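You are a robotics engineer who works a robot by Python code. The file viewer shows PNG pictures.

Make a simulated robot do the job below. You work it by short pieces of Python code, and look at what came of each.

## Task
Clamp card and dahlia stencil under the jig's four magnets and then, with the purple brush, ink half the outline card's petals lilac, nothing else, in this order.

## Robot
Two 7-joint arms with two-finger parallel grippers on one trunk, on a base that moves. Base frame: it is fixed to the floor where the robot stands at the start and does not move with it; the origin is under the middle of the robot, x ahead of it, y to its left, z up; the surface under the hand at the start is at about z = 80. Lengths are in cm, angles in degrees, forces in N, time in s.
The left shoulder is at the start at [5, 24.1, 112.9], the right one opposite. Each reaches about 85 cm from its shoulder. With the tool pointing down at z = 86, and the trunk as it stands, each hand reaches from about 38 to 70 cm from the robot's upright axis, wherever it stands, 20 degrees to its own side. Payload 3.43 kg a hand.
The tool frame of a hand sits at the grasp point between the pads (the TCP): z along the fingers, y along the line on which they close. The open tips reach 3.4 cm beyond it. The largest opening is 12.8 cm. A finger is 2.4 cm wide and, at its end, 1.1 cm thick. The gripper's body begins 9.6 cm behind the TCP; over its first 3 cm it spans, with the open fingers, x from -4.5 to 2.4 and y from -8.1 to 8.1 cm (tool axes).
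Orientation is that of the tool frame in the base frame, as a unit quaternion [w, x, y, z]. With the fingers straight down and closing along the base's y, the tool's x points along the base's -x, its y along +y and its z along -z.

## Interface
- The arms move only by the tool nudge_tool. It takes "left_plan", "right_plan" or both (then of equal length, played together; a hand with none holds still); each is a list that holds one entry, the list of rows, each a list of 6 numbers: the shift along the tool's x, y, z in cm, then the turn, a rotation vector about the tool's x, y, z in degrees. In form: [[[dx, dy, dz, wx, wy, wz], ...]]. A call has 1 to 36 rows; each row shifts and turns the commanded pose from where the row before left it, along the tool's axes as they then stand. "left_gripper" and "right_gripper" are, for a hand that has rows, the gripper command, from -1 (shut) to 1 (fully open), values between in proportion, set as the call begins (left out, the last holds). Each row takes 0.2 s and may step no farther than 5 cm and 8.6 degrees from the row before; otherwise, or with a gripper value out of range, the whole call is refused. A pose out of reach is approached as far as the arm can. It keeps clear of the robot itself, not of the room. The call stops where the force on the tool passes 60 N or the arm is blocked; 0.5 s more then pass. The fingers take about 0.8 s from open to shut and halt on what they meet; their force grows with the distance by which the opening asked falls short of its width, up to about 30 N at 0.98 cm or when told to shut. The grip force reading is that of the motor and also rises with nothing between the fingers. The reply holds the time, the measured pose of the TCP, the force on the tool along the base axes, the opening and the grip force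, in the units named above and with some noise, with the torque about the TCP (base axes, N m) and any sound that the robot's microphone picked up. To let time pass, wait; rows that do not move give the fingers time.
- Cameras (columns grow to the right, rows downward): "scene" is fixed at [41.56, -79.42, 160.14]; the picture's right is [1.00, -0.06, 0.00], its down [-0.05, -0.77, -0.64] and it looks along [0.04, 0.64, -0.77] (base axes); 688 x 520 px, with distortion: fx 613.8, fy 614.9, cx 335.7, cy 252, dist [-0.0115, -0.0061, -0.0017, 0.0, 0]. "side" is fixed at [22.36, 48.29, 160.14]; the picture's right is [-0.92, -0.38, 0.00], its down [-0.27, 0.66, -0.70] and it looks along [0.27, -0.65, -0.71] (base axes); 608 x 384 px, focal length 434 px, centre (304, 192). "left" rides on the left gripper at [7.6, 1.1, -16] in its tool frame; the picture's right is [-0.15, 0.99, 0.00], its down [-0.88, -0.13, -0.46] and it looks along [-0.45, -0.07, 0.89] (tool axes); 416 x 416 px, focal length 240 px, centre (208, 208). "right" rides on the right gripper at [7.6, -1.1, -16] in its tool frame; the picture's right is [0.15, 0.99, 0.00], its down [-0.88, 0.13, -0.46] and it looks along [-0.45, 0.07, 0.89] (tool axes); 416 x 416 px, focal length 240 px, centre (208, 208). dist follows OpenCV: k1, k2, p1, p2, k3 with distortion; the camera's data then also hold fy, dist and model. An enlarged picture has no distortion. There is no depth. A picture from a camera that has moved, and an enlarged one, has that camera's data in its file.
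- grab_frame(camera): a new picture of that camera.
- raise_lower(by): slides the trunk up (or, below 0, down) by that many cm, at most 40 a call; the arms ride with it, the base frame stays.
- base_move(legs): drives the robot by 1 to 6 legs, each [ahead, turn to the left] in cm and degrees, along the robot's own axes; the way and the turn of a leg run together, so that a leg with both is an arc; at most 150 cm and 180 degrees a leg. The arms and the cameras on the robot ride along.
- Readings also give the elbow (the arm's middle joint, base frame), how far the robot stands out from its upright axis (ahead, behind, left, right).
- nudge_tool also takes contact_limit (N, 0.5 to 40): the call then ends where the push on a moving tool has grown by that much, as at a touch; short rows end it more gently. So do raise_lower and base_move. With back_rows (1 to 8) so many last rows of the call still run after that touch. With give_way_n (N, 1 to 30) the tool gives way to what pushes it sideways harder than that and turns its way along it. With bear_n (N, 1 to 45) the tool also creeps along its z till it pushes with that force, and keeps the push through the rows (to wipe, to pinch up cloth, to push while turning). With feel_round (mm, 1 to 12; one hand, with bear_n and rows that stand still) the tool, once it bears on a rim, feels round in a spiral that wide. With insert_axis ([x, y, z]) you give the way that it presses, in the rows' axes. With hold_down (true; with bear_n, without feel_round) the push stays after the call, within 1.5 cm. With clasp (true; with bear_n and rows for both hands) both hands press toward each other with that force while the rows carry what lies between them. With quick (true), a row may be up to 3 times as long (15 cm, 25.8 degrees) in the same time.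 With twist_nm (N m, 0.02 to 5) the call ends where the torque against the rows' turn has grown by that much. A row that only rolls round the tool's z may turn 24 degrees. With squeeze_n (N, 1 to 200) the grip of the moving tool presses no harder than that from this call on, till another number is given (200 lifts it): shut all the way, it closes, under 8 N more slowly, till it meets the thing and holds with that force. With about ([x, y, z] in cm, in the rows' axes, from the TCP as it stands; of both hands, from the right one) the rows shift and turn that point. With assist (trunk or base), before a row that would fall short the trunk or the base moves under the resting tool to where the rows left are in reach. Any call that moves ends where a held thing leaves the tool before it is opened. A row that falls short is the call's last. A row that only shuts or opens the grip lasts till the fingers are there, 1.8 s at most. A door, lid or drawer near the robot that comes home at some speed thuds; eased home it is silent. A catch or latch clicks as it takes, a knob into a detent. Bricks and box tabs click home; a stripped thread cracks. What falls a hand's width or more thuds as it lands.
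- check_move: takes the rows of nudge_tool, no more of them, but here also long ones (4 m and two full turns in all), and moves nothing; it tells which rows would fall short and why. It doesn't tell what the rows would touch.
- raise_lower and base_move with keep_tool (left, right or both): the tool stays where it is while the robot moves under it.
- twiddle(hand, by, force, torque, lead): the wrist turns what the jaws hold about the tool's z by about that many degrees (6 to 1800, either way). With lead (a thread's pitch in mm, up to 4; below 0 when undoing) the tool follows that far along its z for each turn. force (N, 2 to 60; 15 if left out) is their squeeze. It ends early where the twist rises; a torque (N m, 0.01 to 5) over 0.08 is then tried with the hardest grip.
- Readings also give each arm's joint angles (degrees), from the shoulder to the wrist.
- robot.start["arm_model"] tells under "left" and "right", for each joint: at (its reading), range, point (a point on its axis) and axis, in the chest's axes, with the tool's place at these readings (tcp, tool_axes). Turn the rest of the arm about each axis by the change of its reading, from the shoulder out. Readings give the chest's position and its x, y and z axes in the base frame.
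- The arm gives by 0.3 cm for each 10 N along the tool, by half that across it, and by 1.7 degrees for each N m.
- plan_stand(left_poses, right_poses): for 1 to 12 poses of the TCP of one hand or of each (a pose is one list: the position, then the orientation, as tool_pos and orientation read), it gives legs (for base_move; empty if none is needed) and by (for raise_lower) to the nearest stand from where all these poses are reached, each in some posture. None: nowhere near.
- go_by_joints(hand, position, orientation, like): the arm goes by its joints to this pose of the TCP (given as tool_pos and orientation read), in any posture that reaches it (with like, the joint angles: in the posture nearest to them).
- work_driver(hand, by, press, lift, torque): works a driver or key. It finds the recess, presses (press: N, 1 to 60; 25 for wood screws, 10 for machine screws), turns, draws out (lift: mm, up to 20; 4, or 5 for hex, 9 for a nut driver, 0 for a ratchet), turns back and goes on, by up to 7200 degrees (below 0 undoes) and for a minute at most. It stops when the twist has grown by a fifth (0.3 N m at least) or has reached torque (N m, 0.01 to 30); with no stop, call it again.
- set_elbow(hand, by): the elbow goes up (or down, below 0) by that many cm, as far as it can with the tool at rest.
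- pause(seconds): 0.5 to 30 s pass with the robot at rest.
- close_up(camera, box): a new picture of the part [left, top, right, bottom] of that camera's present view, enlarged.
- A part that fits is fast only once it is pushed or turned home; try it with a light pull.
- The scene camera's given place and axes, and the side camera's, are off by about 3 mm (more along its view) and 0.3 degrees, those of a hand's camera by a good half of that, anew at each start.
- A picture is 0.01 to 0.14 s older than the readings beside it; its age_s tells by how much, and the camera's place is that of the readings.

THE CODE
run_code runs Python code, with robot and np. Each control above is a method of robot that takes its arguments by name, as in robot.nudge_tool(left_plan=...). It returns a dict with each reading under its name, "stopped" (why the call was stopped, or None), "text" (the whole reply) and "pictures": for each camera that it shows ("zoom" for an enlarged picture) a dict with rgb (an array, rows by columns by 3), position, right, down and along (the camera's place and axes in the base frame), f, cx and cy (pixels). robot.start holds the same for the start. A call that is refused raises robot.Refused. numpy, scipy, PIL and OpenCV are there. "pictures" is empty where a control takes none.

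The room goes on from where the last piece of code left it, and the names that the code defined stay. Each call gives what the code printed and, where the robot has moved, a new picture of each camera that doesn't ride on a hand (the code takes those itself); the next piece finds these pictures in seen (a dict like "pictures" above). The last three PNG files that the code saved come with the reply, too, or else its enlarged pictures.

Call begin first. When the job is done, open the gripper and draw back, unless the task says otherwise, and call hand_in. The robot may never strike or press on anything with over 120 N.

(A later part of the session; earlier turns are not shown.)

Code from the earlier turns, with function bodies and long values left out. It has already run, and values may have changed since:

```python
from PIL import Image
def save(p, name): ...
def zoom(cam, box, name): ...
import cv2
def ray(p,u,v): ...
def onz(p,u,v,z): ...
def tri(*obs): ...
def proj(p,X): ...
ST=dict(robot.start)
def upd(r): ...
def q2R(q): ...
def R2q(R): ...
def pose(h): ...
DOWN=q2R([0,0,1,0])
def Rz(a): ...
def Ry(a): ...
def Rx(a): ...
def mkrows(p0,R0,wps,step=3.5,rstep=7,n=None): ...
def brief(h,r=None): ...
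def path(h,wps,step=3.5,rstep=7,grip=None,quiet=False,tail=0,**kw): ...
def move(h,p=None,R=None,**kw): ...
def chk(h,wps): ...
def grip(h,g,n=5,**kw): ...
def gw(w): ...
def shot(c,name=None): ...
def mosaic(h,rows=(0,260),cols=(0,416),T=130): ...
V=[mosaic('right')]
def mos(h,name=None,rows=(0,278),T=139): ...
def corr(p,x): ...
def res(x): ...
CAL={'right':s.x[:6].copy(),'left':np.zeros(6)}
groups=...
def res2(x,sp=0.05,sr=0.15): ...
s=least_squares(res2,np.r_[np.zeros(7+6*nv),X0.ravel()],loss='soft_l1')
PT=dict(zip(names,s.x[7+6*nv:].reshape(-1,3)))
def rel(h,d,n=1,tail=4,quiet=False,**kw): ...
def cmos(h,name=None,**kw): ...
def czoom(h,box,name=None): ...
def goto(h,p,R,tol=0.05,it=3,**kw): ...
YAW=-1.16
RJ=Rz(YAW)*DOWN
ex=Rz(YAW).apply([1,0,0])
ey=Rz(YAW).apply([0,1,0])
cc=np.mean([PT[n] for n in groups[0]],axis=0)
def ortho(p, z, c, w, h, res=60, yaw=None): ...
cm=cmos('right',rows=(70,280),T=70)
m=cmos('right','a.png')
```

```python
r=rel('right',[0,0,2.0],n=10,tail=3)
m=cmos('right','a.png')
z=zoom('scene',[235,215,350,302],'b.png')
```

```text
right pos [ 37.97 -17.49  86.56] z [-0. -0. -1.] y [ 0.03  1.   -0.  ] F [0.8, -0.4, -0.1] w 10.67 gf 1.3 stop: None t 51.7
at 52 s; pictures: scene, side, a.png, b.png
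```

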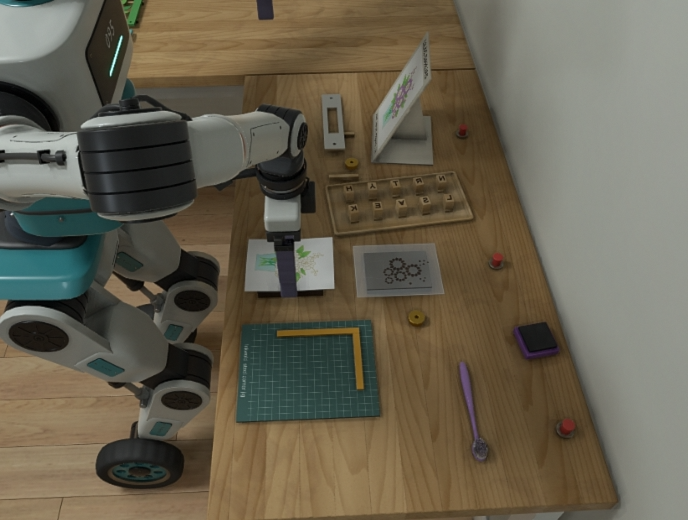

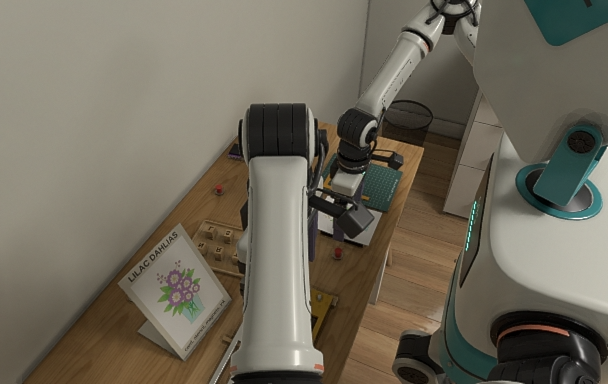

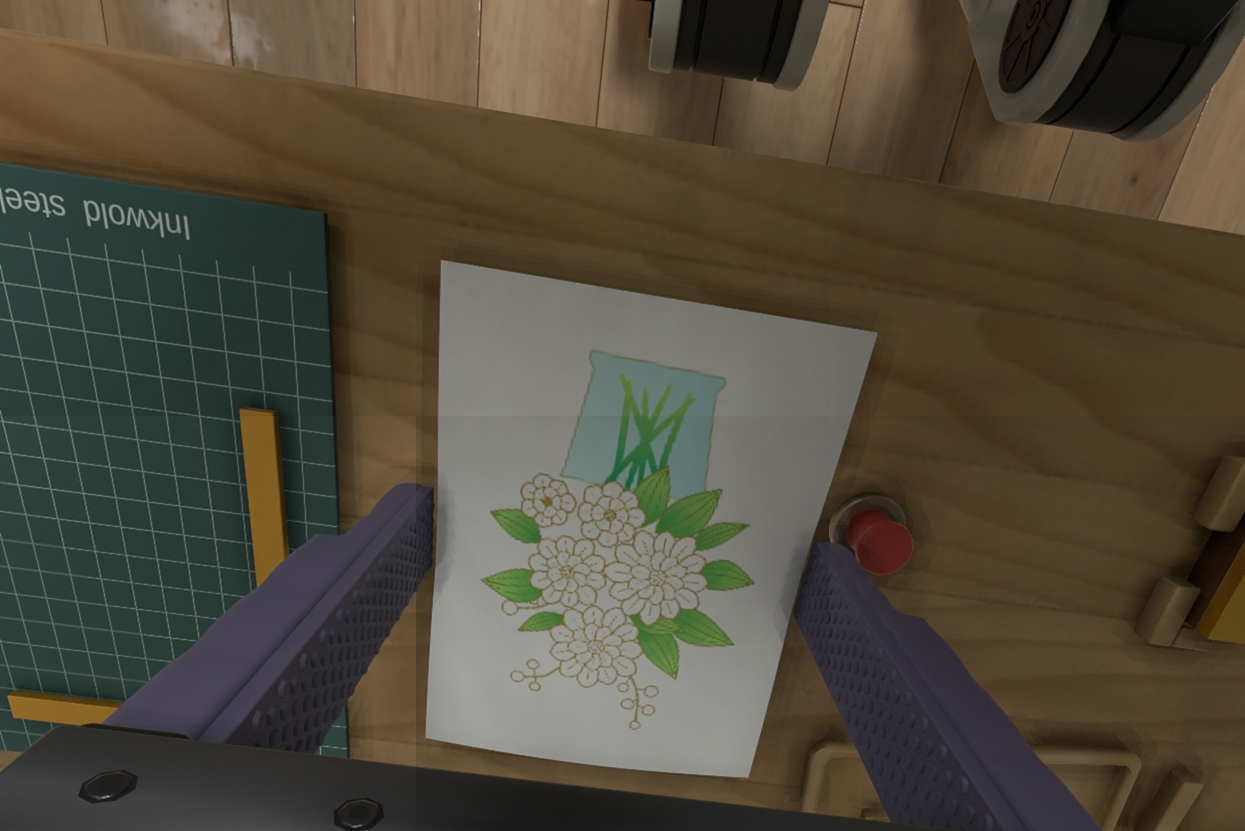

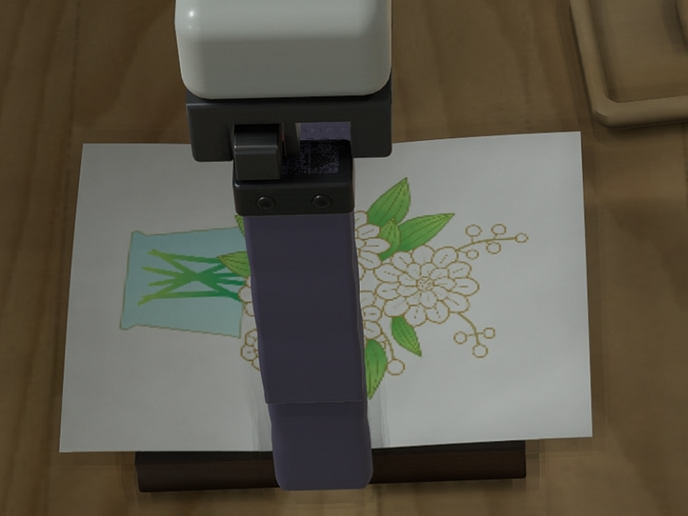

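```python
FC=PT['f_in'].copy(); FC[2]=80.45
CW,CH=13.87,10.62
CC=FC-ex*CW/2-ey*CH/2
print('final centre',CC)
tgt=CC-1.7*ey-0.5*ex+0.08*ex
move('right',np.r_[tgt[:2],86.5],RJ,step=1.0,tail=3)
goto('right',np.r_[tgt[:2],85.0],RJ,step=0.4,it=1)
m=cmos('right','a.png')
```

```text
final centre [ 40.02 -34.51  80.45]
right pos [ 39.52 -36.26  86.63] z [-0. -0. -1.] y [ 0.02  1.   -0.  ] F [0.2, 0.5, 0.0] w 10.67 gf 1.5 stop: None t 56.2
right pos [ 39.62 -36.18  85.03] z [ 0. -0. -1.] y [ 0.03  1.   -0.  ] F [0.3, -0.3, -0.1] w 10.67 gf 1.5 stop: None t 59.2
at 59 s; pictures: scene, side, a.png
```

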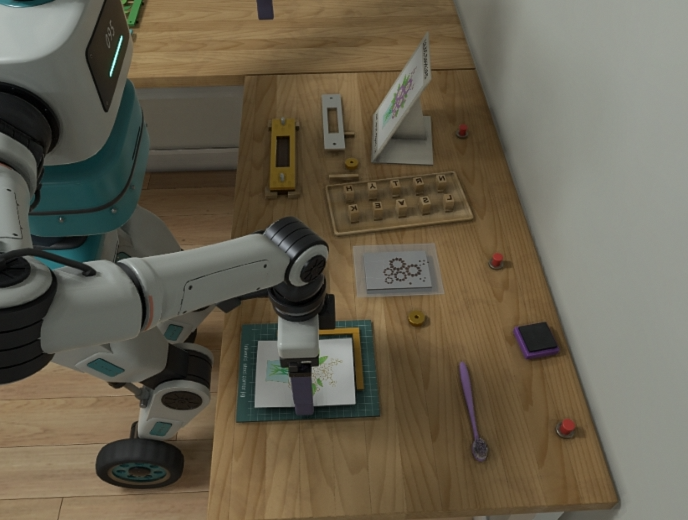

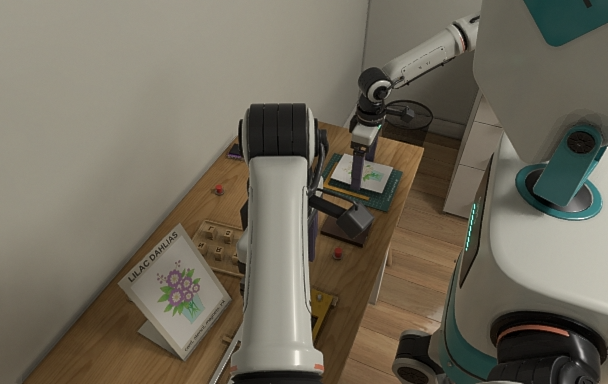

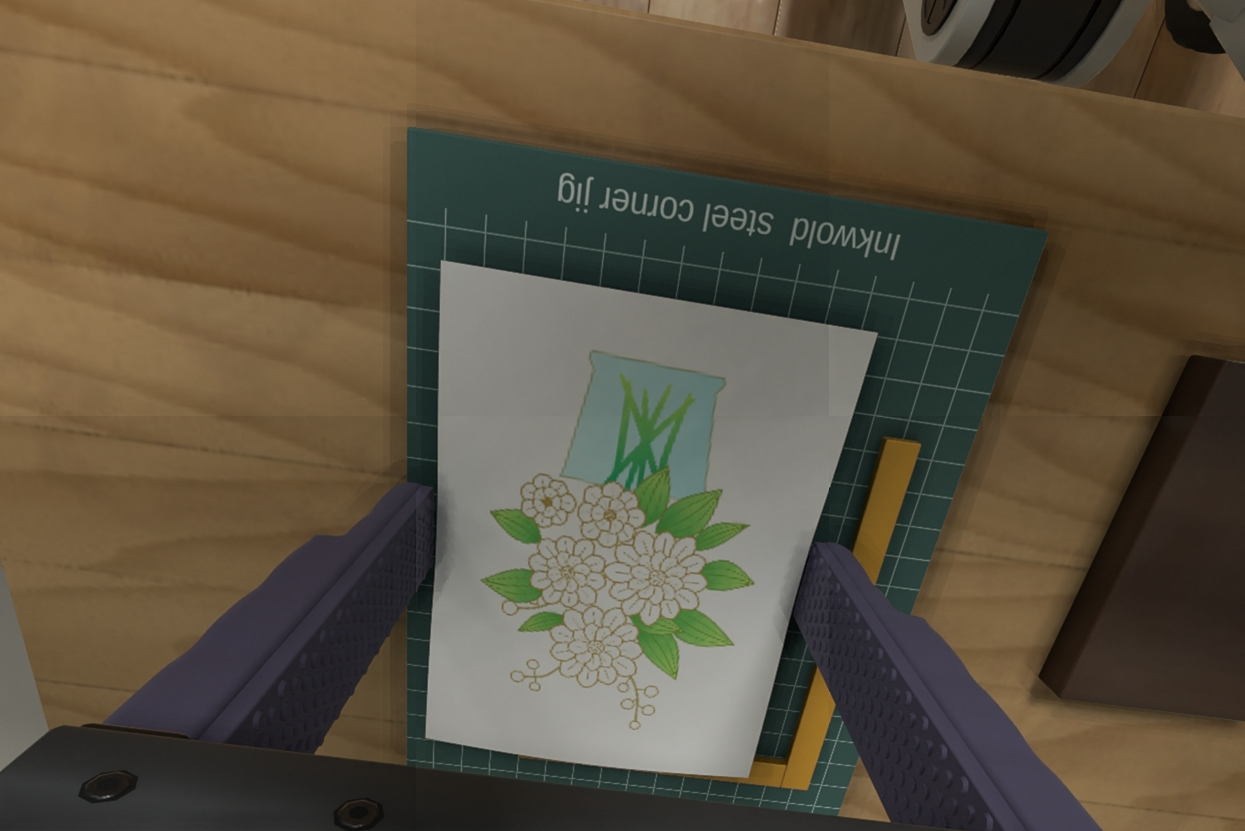

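```python
p0=pose('right')[0]
print([ (onz(m,*uv,p0[2]-3.04)-FC)@np.array([ex,ey]).T for uv in [(441,260),(877,332),(749,777),(426,738)]])
r=rel('right',[0,0,83.92-p0[2]],n=8,tail=3,contact_limit=3)
m=cmos('right','a.png')
```

```text
[array([-14.3 , -12.15]), array([-14.2 ,  -1.49]), array([-0.22, -1.58]), array([ -0.29, -12.3 ])]
right pos [ 39.52 -36.16  83.9 ] z [ 0. -0. -1.] y [ 0.03  1.   -0.  ] F [-1.1, 0.3, 1.4] w 10.67 gf 1.6 stop: None t 61.6
at 62 s; pictures: scene, side, a.png
```

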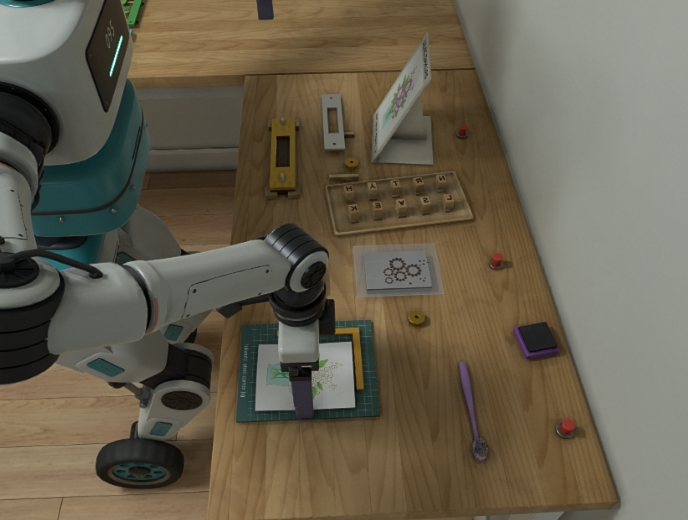

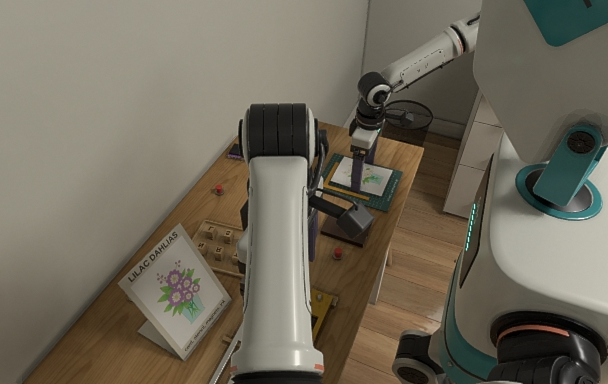

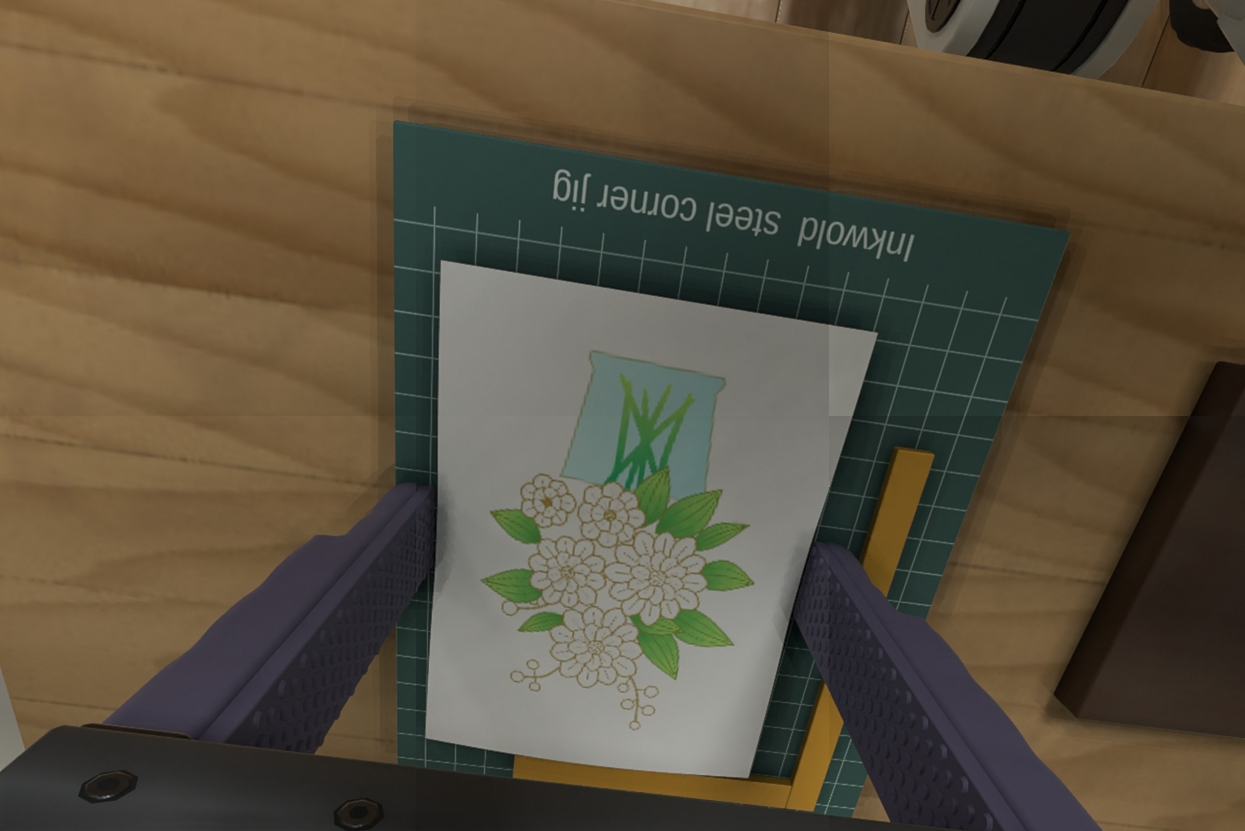

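```python
r=rel('right',-0.45*ex+np.array([0,0,0.03]),n=4,tail=3)
z=czoom('right',[130,200,290,290],'b.png')
r=grip('right',gw(11.15),n=6)
z=czoom('right',[130,200,290,290],'c.png')
r=rel('right',[0,0,3],n=8,tail=3)
m=cmos('right','a.png')
```

```text
right pos [ 39.04 -36.17  83.78] z [ 0. -0. -1.] y [0.02 1.   0.  ] F [0.9, 0.2, 3.8] w 9.64 gf 0.7 stop: None t 63.5
right pos [ 39.05 -36.14  83.78] z [ 0. -0. -1.] y [0.02 1.   0.  ] F [0.1, 0.7, 2.6] w 11.09 gf 0.1 stop: None t 65.3
right pos [ 39.1  -36.22  86.75] z [ 0.01 -0.   -1.  ] y [0.02 1.   0.  ] F [0.1, 0.7, -0.7] w 11.1 gf 0.2 stop: None t 67.6
at 68 s; pictures: scene, side, b.png, c.png, a.png
```

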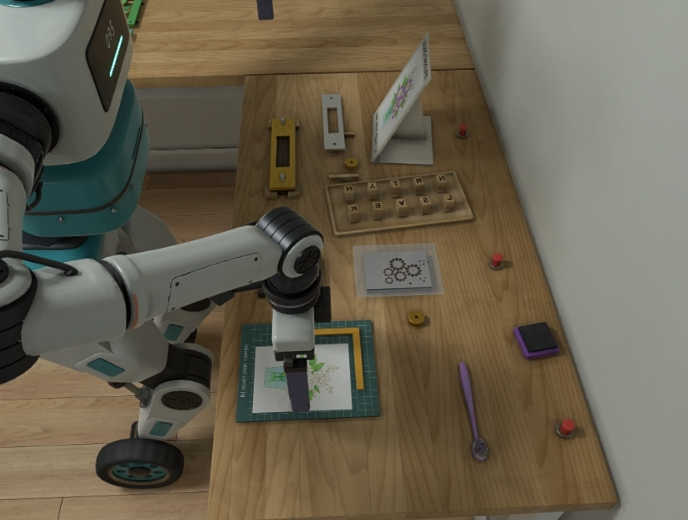

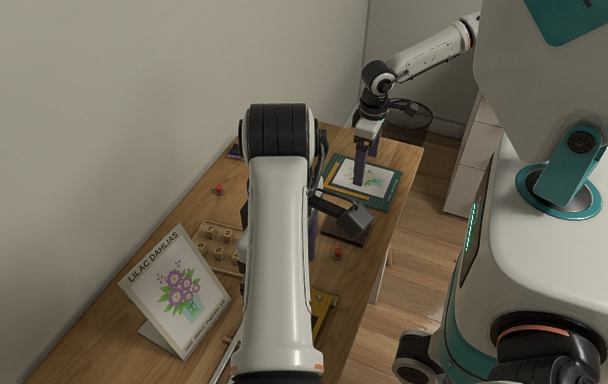

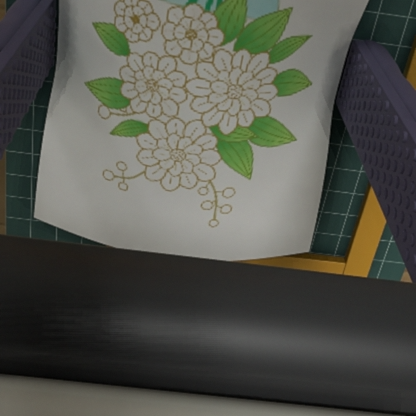

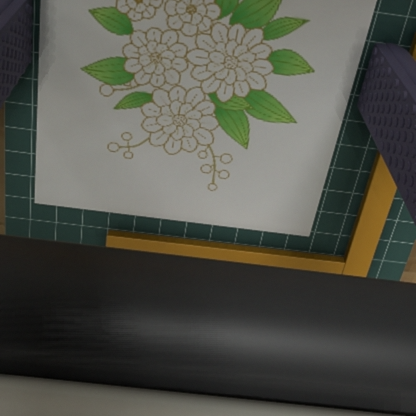

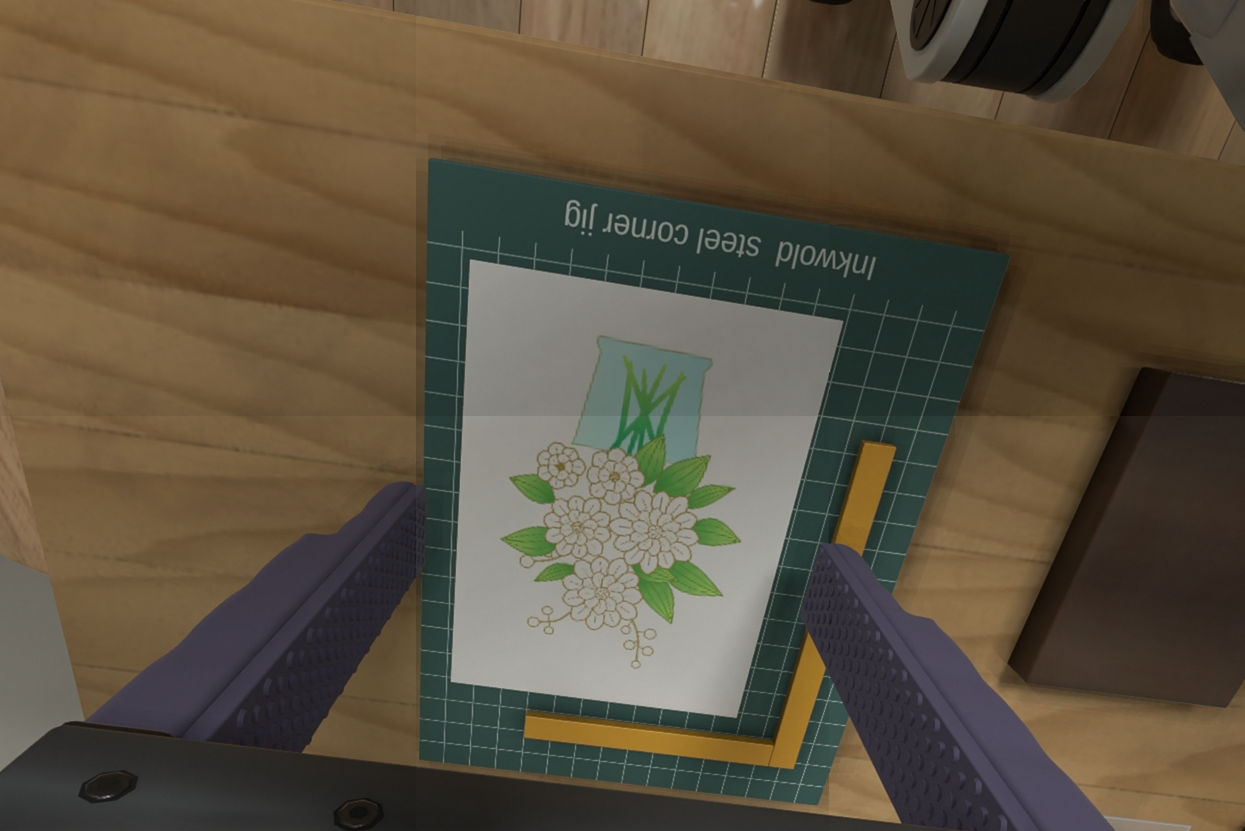

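```python
def J(X): return (np.array(X)-FC)@np.array([ex,ey]).T
def W(a,b,z): 
    q=FC+a*ex+b*ey; return np.array([q[0],q[1],z])
print([J(onz(m,*uv,80.49)) for uv in [(470,260),(843,320),(736,717),(451,682)]])
print('fence',[J(onz(m,*uv,80.86)) for uv in [(773,745),(794,769),(525,715),(862,442)]])
print('jig',[J(onz(m,*uv,80.45)) for uv in [(429,158),(1010,255),(819,805),(419,759)]],[J(PT[n]) for n in ['j_nr','j_nl','j_fl','j_fr']])
Image.fromarray(ortho(m,80.47,W(-7,-5.5,0),21,17,res=50)).save('a.png')
```

```text
[array([-14.62, -12.19]), array([-14.62,  -1.52]), array([-0.68, -1.58]), array([ -0.69, -12.23])]
fence [array([ 0.12, -0.03]), array([1.12, 1.04]), array([ 0.11, -9.41]), array([-11.39,  -0.08])]
jig [array([-16.86, -13.37]), array([-16.89,   2.59]), array([3.06, 2.68]), array([  3.07, -13.35])] [array([-16.92, -13.33]), array([-16.93,   2.58]), array([2.94, 2.57]), array([  2.93, -13.33])]
at 68 s; pictures: a.png
```

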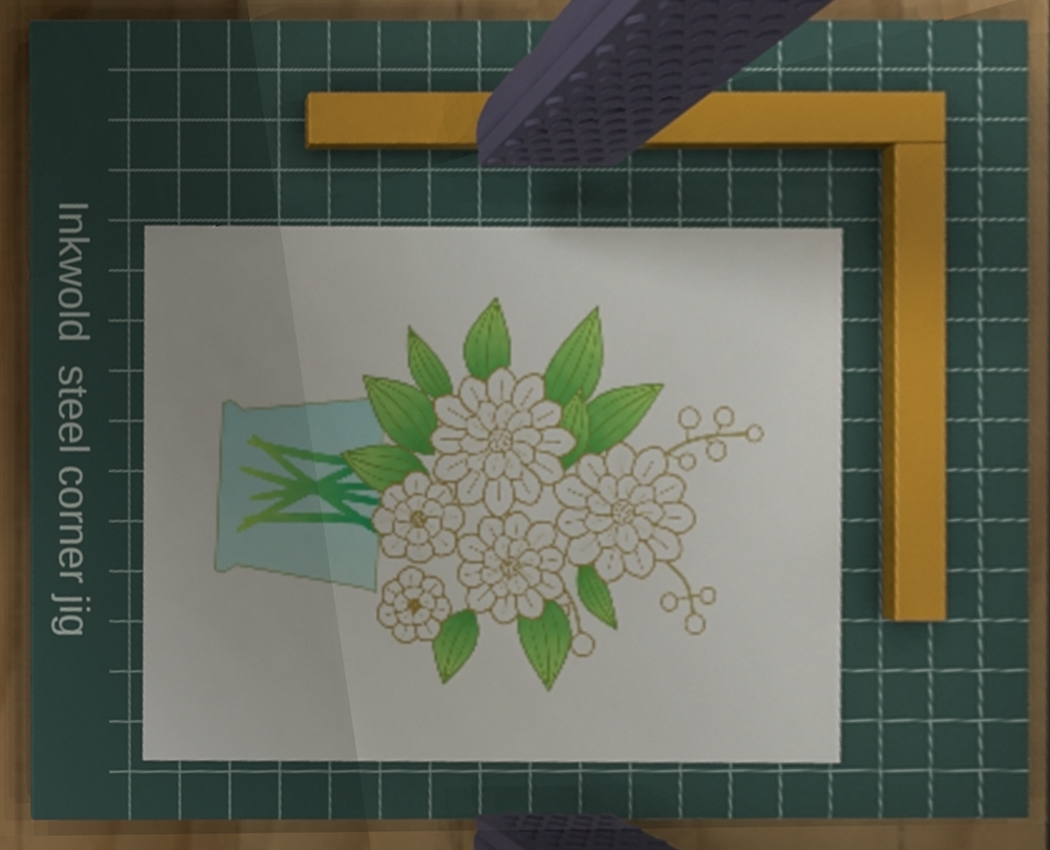

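```python
grip('right',-1,n=6,squeeze_n=10)
goto('right',W(-7.2,-6.2,84.6),RJ,it=1)
r=rel('right',[0,0,-1.0],n=12,tail=0,contact_limit=2.0)
r=rel('right',[0,0,0],n=1,tail=5,bear_n=2)
print(r.get('right_mean force'))
p0=pose('right')[0]
r=rel('right',0.5*ex+1.0*ey,n=10,tail=2,bear_n=2)
print(J(pose('right')[0])-J(p0))
m=cmos('right')
Image.fromarray(ortho(m,80.47,W(-7,-5.5,0),21,17,res=50)).save('a.png')
z=zoom('scene',[228,305,388,425],'b.png')
```

```text
right pos [ 39.1  -36.22  86.74] z [ 0.01  0.   -1.  ] y [0.02 1.   0.  ] F [0.0, -0.4, 0.1] w 1.73 gf 1.1 stop: None t 74.1
right pos [ 39.75 -35.54  84.65] z [-0.  0. -1.] y [ 0.02  1.   -0.  ] F [0.0, -0.1, 0.1] w 0.0 gf 0.2 stop: None t 76.7
right pos [ 39.67 -35.47  84.01] z [-0.  0. -1.] y [ 0.02  1.   -0.  ] F [-0.5, 0.4, -0.2] w 0.0 gf 0.1 stop: stopped in row 10 (right hand): the force on the tool changed by as much as was asked; the commanded pose now lies on the row's line, as far along as the tool got t 79.2
right pos [ 39.68 -35.46  84.  ] z [-0.  0. -1.] y [ 0.02  1.   -0.  ] F [-0.8, -0.9, 2.4] w 0.0 gf 0.0 stop: None t 80.5
[-0.39, 0.14, 2.41]
right pos [ 40.33 -34.45  84.11] z [-0.  0. -1.] y [ 0.02  1.   -0.  ] F [0.0, -0.3, 1.2] w 0.0 gf 0.2 stop: None t 83.1
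[0.63 1.02]
at 83 s; pictures: scene, side, a.png, b.png
```

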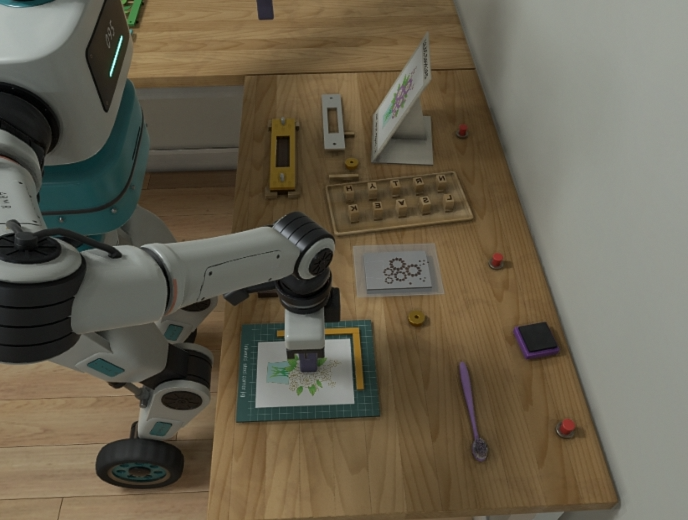

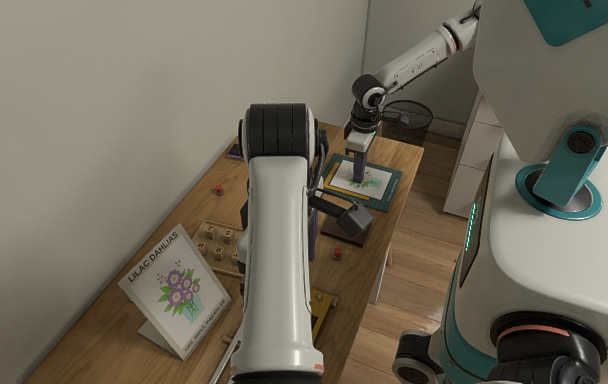

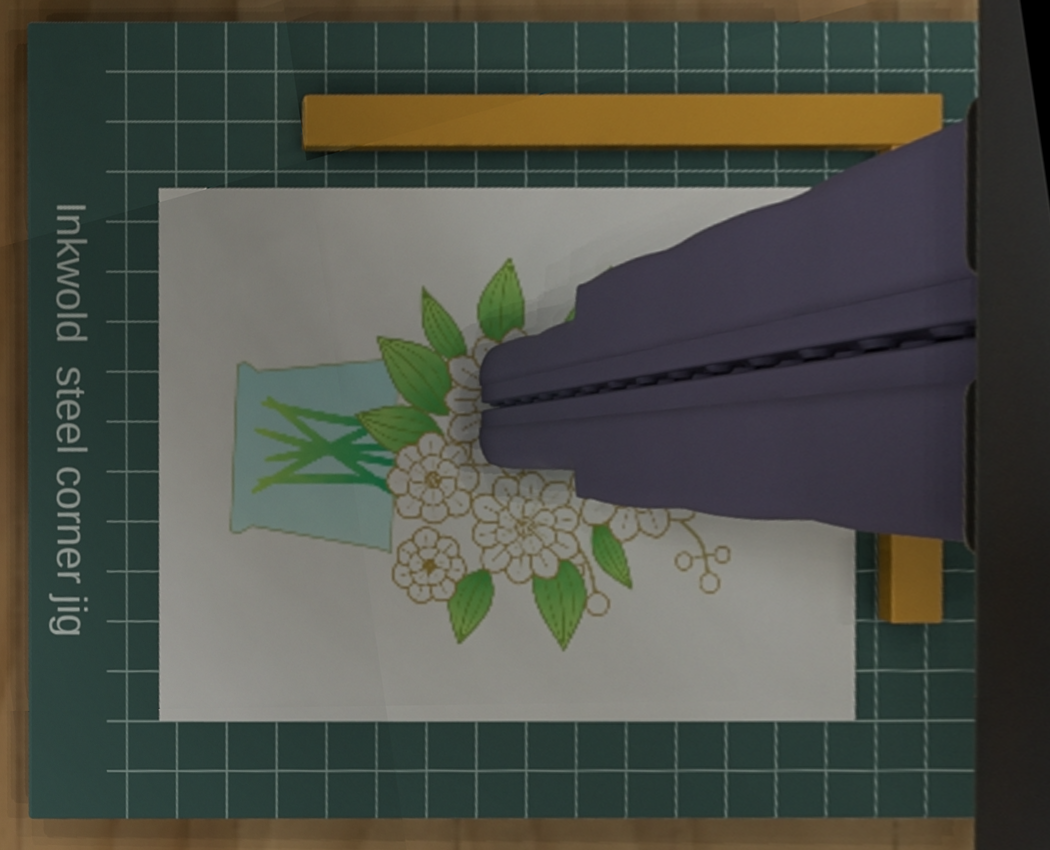

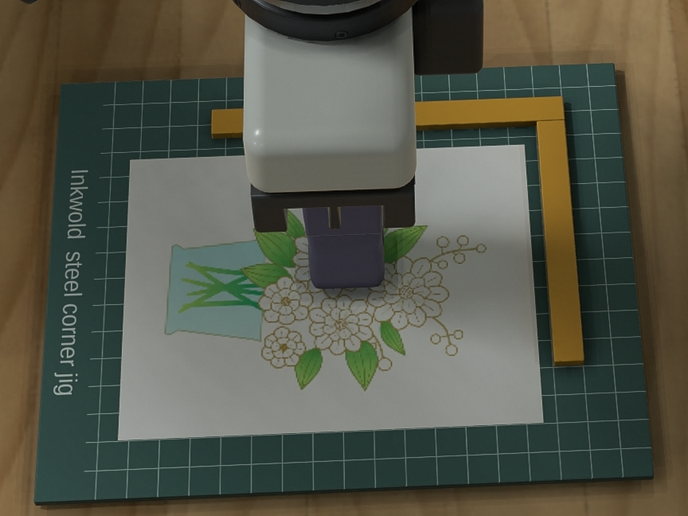

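```python
r=rel('right',[0,0,0],n=1,tail=6,bear_n=2.5)
p0=pose('right')[0]
r=rel('right',0.5*ex+0.78*ey,n=14,tail=3,bear_n=2.5)
print(J(pose('right')[0])-J(p0), r.get('right_mean force'))
m=cmos('right')
Image.fromarray(ortho(m,80.47,W(-7,-5.5,0),21,17,res=50)).save('a.png')
z=zoom('scene',[248,320,373,414],'b.png')
```

```text
right pos [ 40.33 -34.46  84.1 ] z [-0.  0. -1.] y [ 0.02  1.   -0.  ] F [-0.1, 0.0, 2.6] w 0.0 gf 0.1 stop: None t 84.7
right pos [ 40.86 -33.74  84.04] z [-0. -0. -1.] y [ 0.02  1.   -0.  ] F [-1.3, -0.6, 2.7] w 0.0 gf 0.0 stop: None t 88.3
[0.52 0.73] [-0.84, -0.93, 2.52]
at 88 s; pictures: scene, side, a.png, b.png
```

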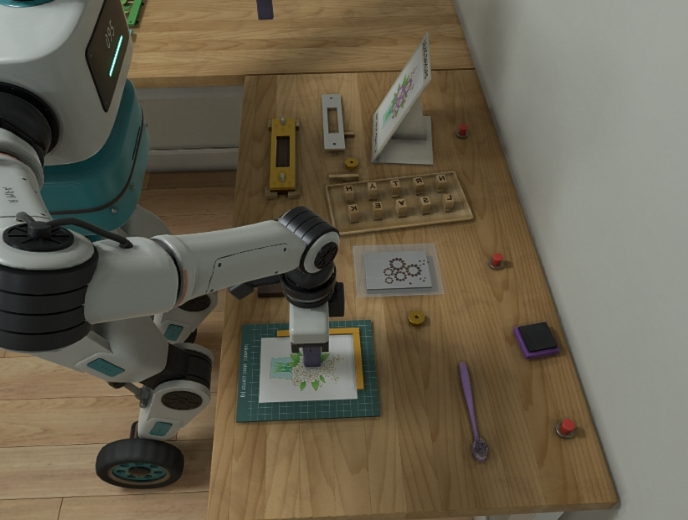

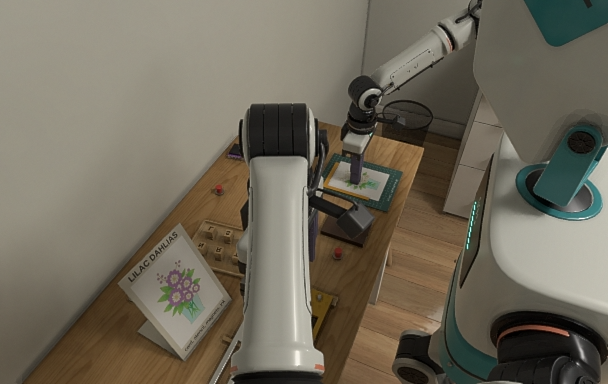

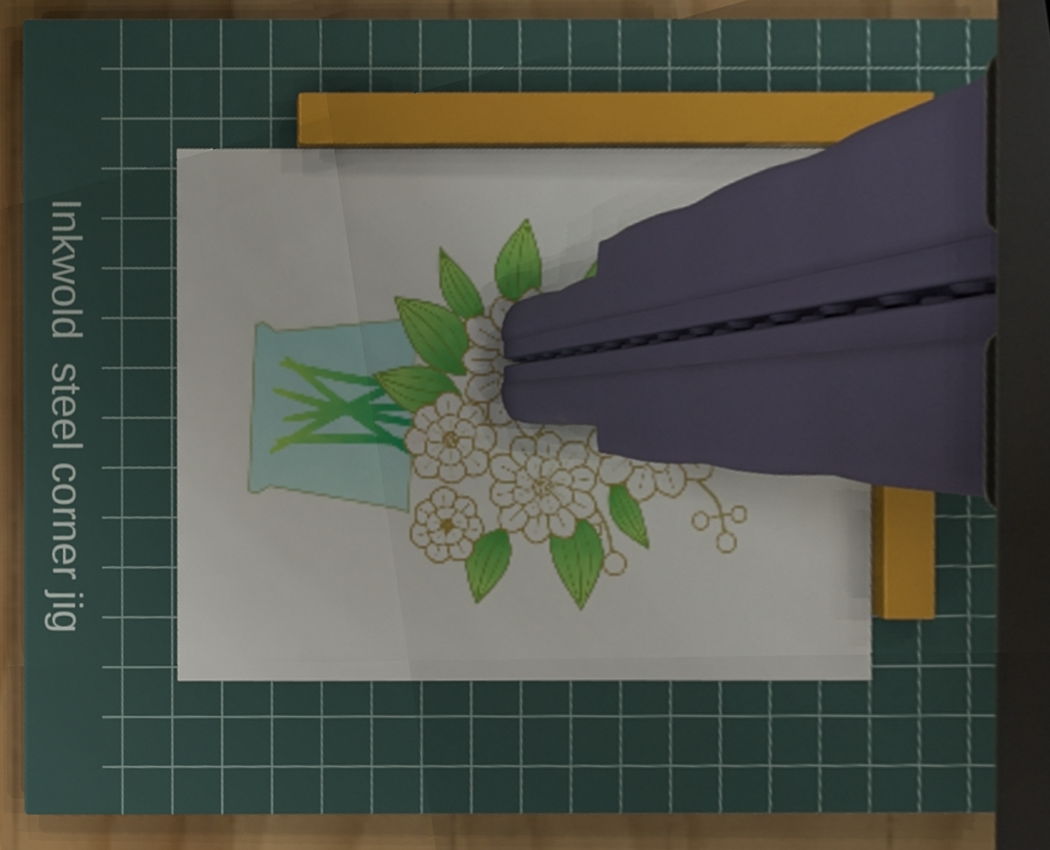

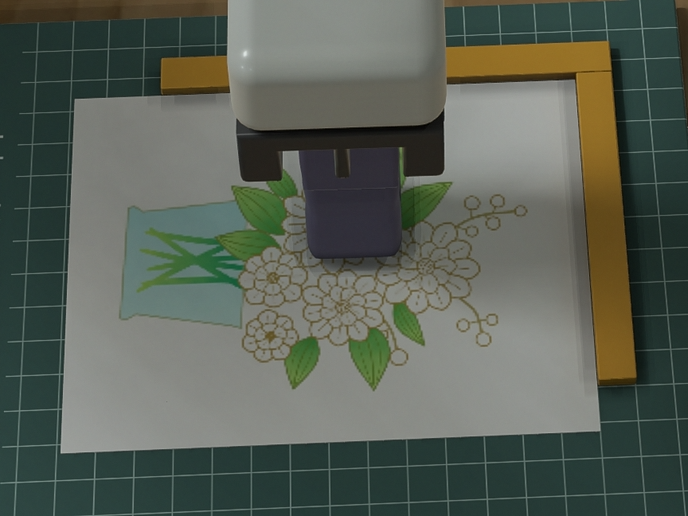

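```python
r=rel('right',0.07*ex+0.09*ey,n=4,tail=3,bear_n=2)
r=rel('right',[0,0,0.6],n=4,tail=1)
r=rel('right',[0,0,2.5],n=4,tail=3,right_gripper=1,squeeze_n=200)
goto('right',W(-2.5,-4,88),RJ,it=0)
m=cmos('right',rows=(0,280),T=70)
card1=m
Image.fromarray(ortho(m,80.47,W(-6.5,-5,0),17,13,res=70)).save('a.png')
```

```text
right pos [ 40.93 -33.49  83.86] z [-0.  0. -1.] y [ 0.02  1.   -0.  ] F [0.0, -0.5, 2.8] w 0.0 gf 0.0 stop: None t 89.9
right pos [ 40.89 -33.64  84.38] z [-0.  0. -1.] y [ 0.02  1.   -0.  ] F [0.5, 0.6, -0.1] w 0.0 gf 0.0 stop: None t 91.0
right pos [ 40.68 -33.59  86.91] z [ 0.  0. -1.] y [0.02 1.   0.  ] F [0.0, 0.0, -0.6] w 12.79 gf 0.0 stop: None t 92.5
right pos [ 44.57 -33.2   87.84] z [ 0.  0. -1.] y [0.02 1.   0.  ] F [0.0, -0.2, 0.1] w 12.79 gf 0.1 stop: None t 93.8
at 94 s; pictures: scene, side, a.png
```

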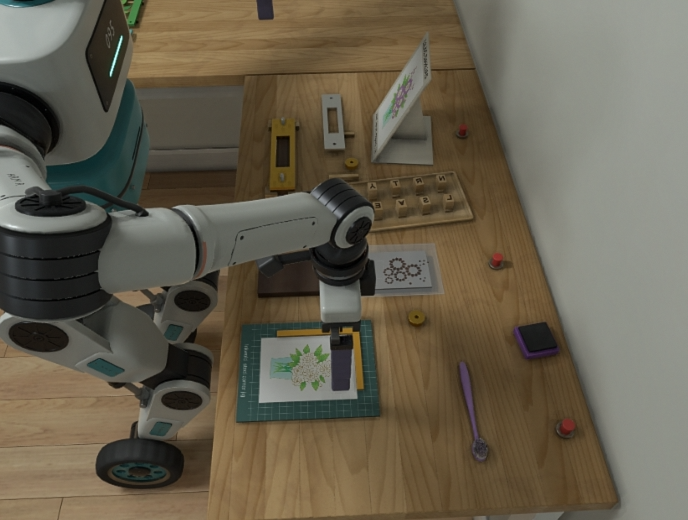

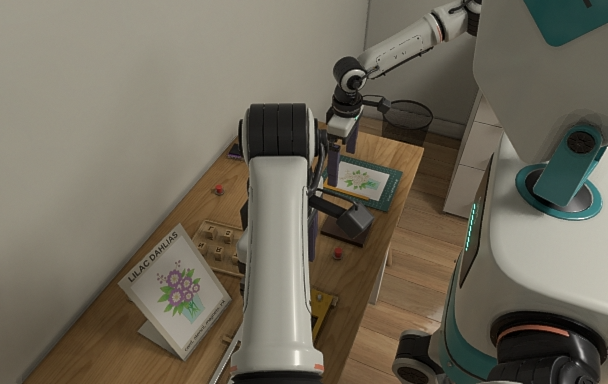

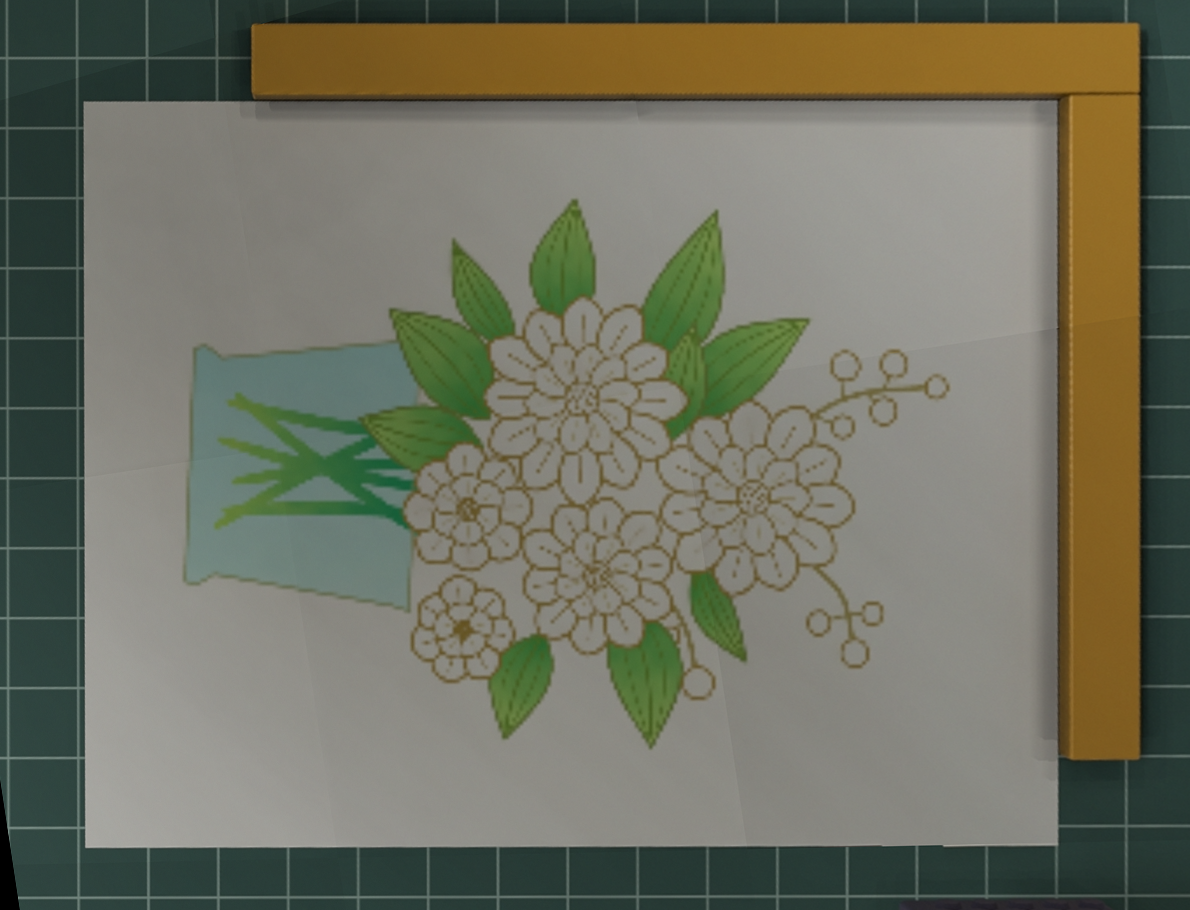

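```python
sc=np.mean([PT[n] for n in groups[1]],axis=0); print(sc)
move('right',np.r_[sc[:2],89],RJ,grip=gw(11.6),tail=2)
goto('right',np.r_[sc[:2],86.3],RJ,it=1)
m=cmos('right',rows=(70,280),T=70)
st0=m
Image.fromarray(ortho(m,81.39,sc,16,12,res=70)).save('a.png')
m=cmos('right','b.png')
```

```text
[ 55.27 -17.89  81.39]
right pos [ 52.41 -22.28  88.69] z [ 0. -0. -1.] y [0.02 1.   0.  ] F [0.5, -0.1, 0.7] w 11.63 gf 0.0 stop: None t 95.2
right pos [ 52.43 -22.24  88.7 ] z [ 0.  0. -1.] y [0.02 1.   0.  ] F [-1.0, -0.5, -0.1] w 11.63 gf 0.0 stop: None t 96.0
at 96 s; pictures: scene, side, a.png, b.png
```

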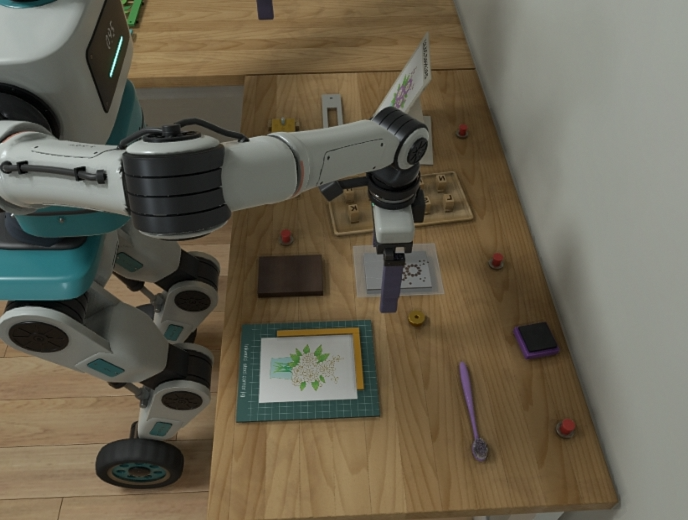

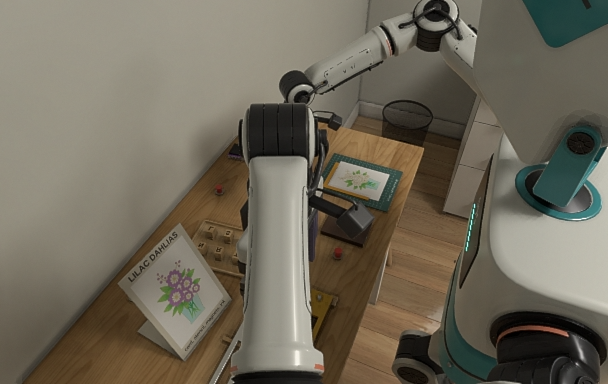

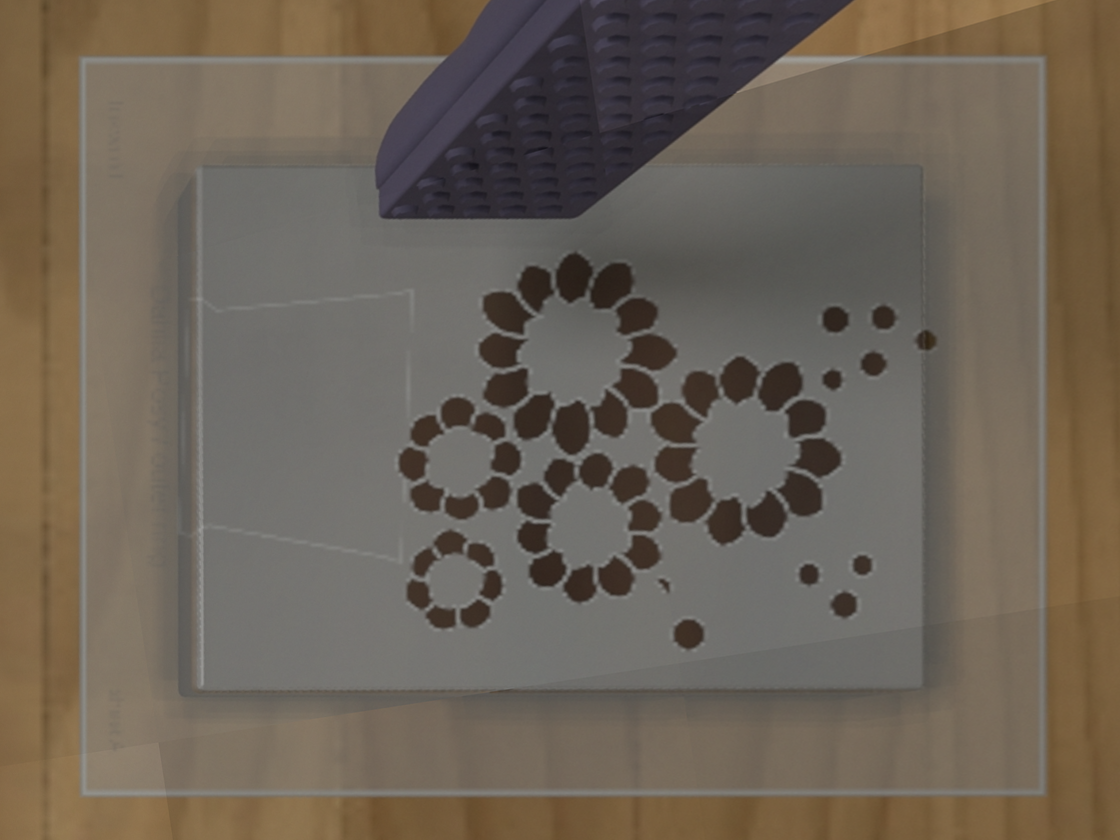

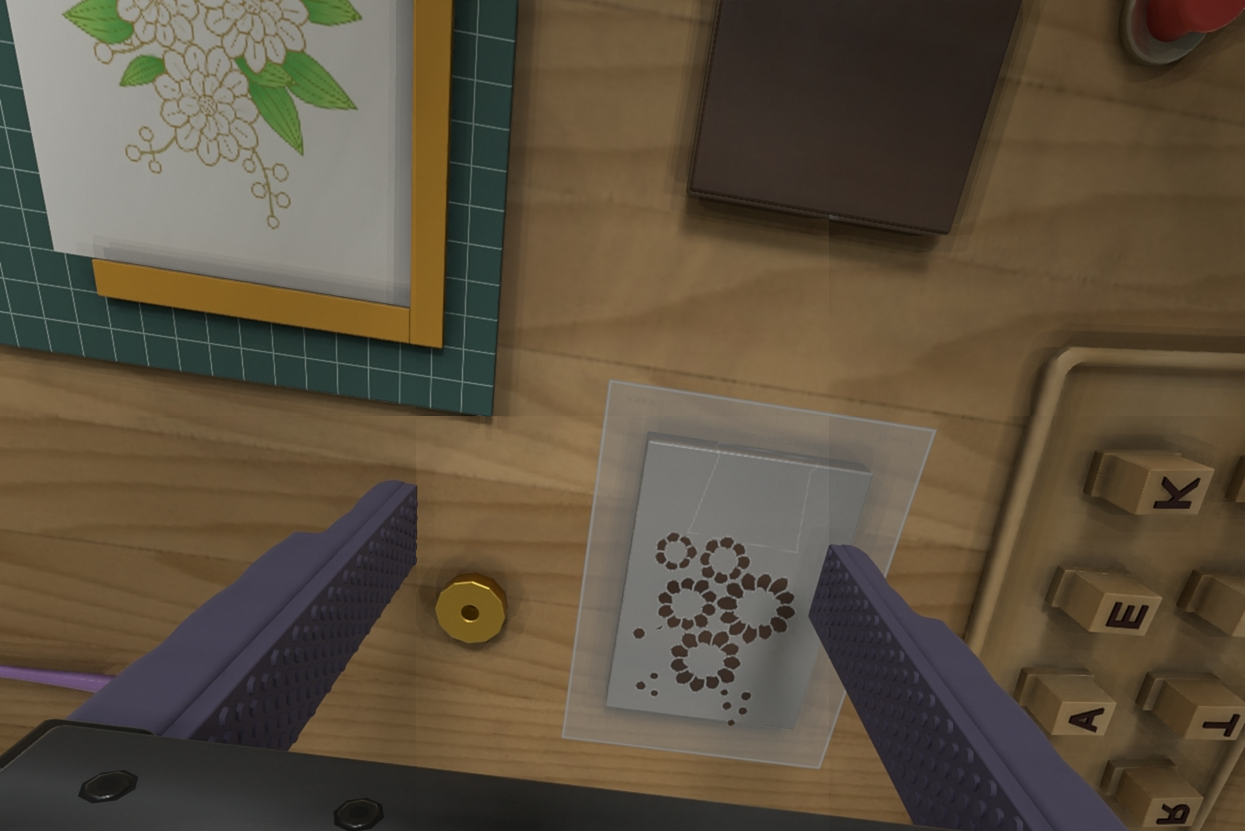

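```python
print(ST['text'])
chk('right',[(np.r_[sc[:2],86.3],RJ)])
```

```text
time_s: 96.0
left_tool_pos: [35.99, 19.94, 112.1]
left_orientation: [-0.001, 0.001, 1.0, 0.0]
left_force: [-0.1, -0.2, 0.3]
left_ft_torque: [0.04, 0.03, 0.0]
left_gripper_width: 12.77
left_finger_force: 0.0
left_joint angles: [126.8, 47.2, -90.2, 108.8, -56.7, 106.4, -113.5]
left_elbow: [23.13, 45.49, 126.26]
right_tool_pos: [52.43, -22.24, 88.7]
right_orientation: [0.002, 0.009, 1.0, 0.001]
right_force: [-1.0, -0.5, -0.1]
right_ft_torque: [-0.03, -0.01, -0.02]
right_gripper_width: 11.63
right_finger_force: 0.0
right_joint angles: [-65.9, 147.2, 51.6, 85.8, -66.6, 68.3, -137.3]
right_elbow: [30.25, -39.64, 122.56]
right hand out of reach, approached as far as the arm can: row 1 (row 1: joint 1, 2 at its end (1 is at the shoulder); short by 2.8 cm and 0.0 degrees)
right joints allow a turn about the tool's z of: [310.0, -30.0]
trunk travel left (down, up): [-30.0, 10.2]
robot x, y, heading: [0.04, 0.1, -0.1]
stands out: [57.2, 28.0, 51.5, 47.1]
chest position: [0.02, -0.07, 112.79]
chest axes: [[1.0, 0.0, 0.0], [0.0, 1.0, 0.0], [0.0, 0.0, 1.0]]
right hand would fall short: row 1 (row 1: joint 1, 2 at its end (1 is at the shoulder); short by 5.7 cm and 0.0 degrees; another posture of the arm reaches the last pose; with assist the robot looks for a place from which the rows are in reach)
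at 96 s; pictures: scene, side
```

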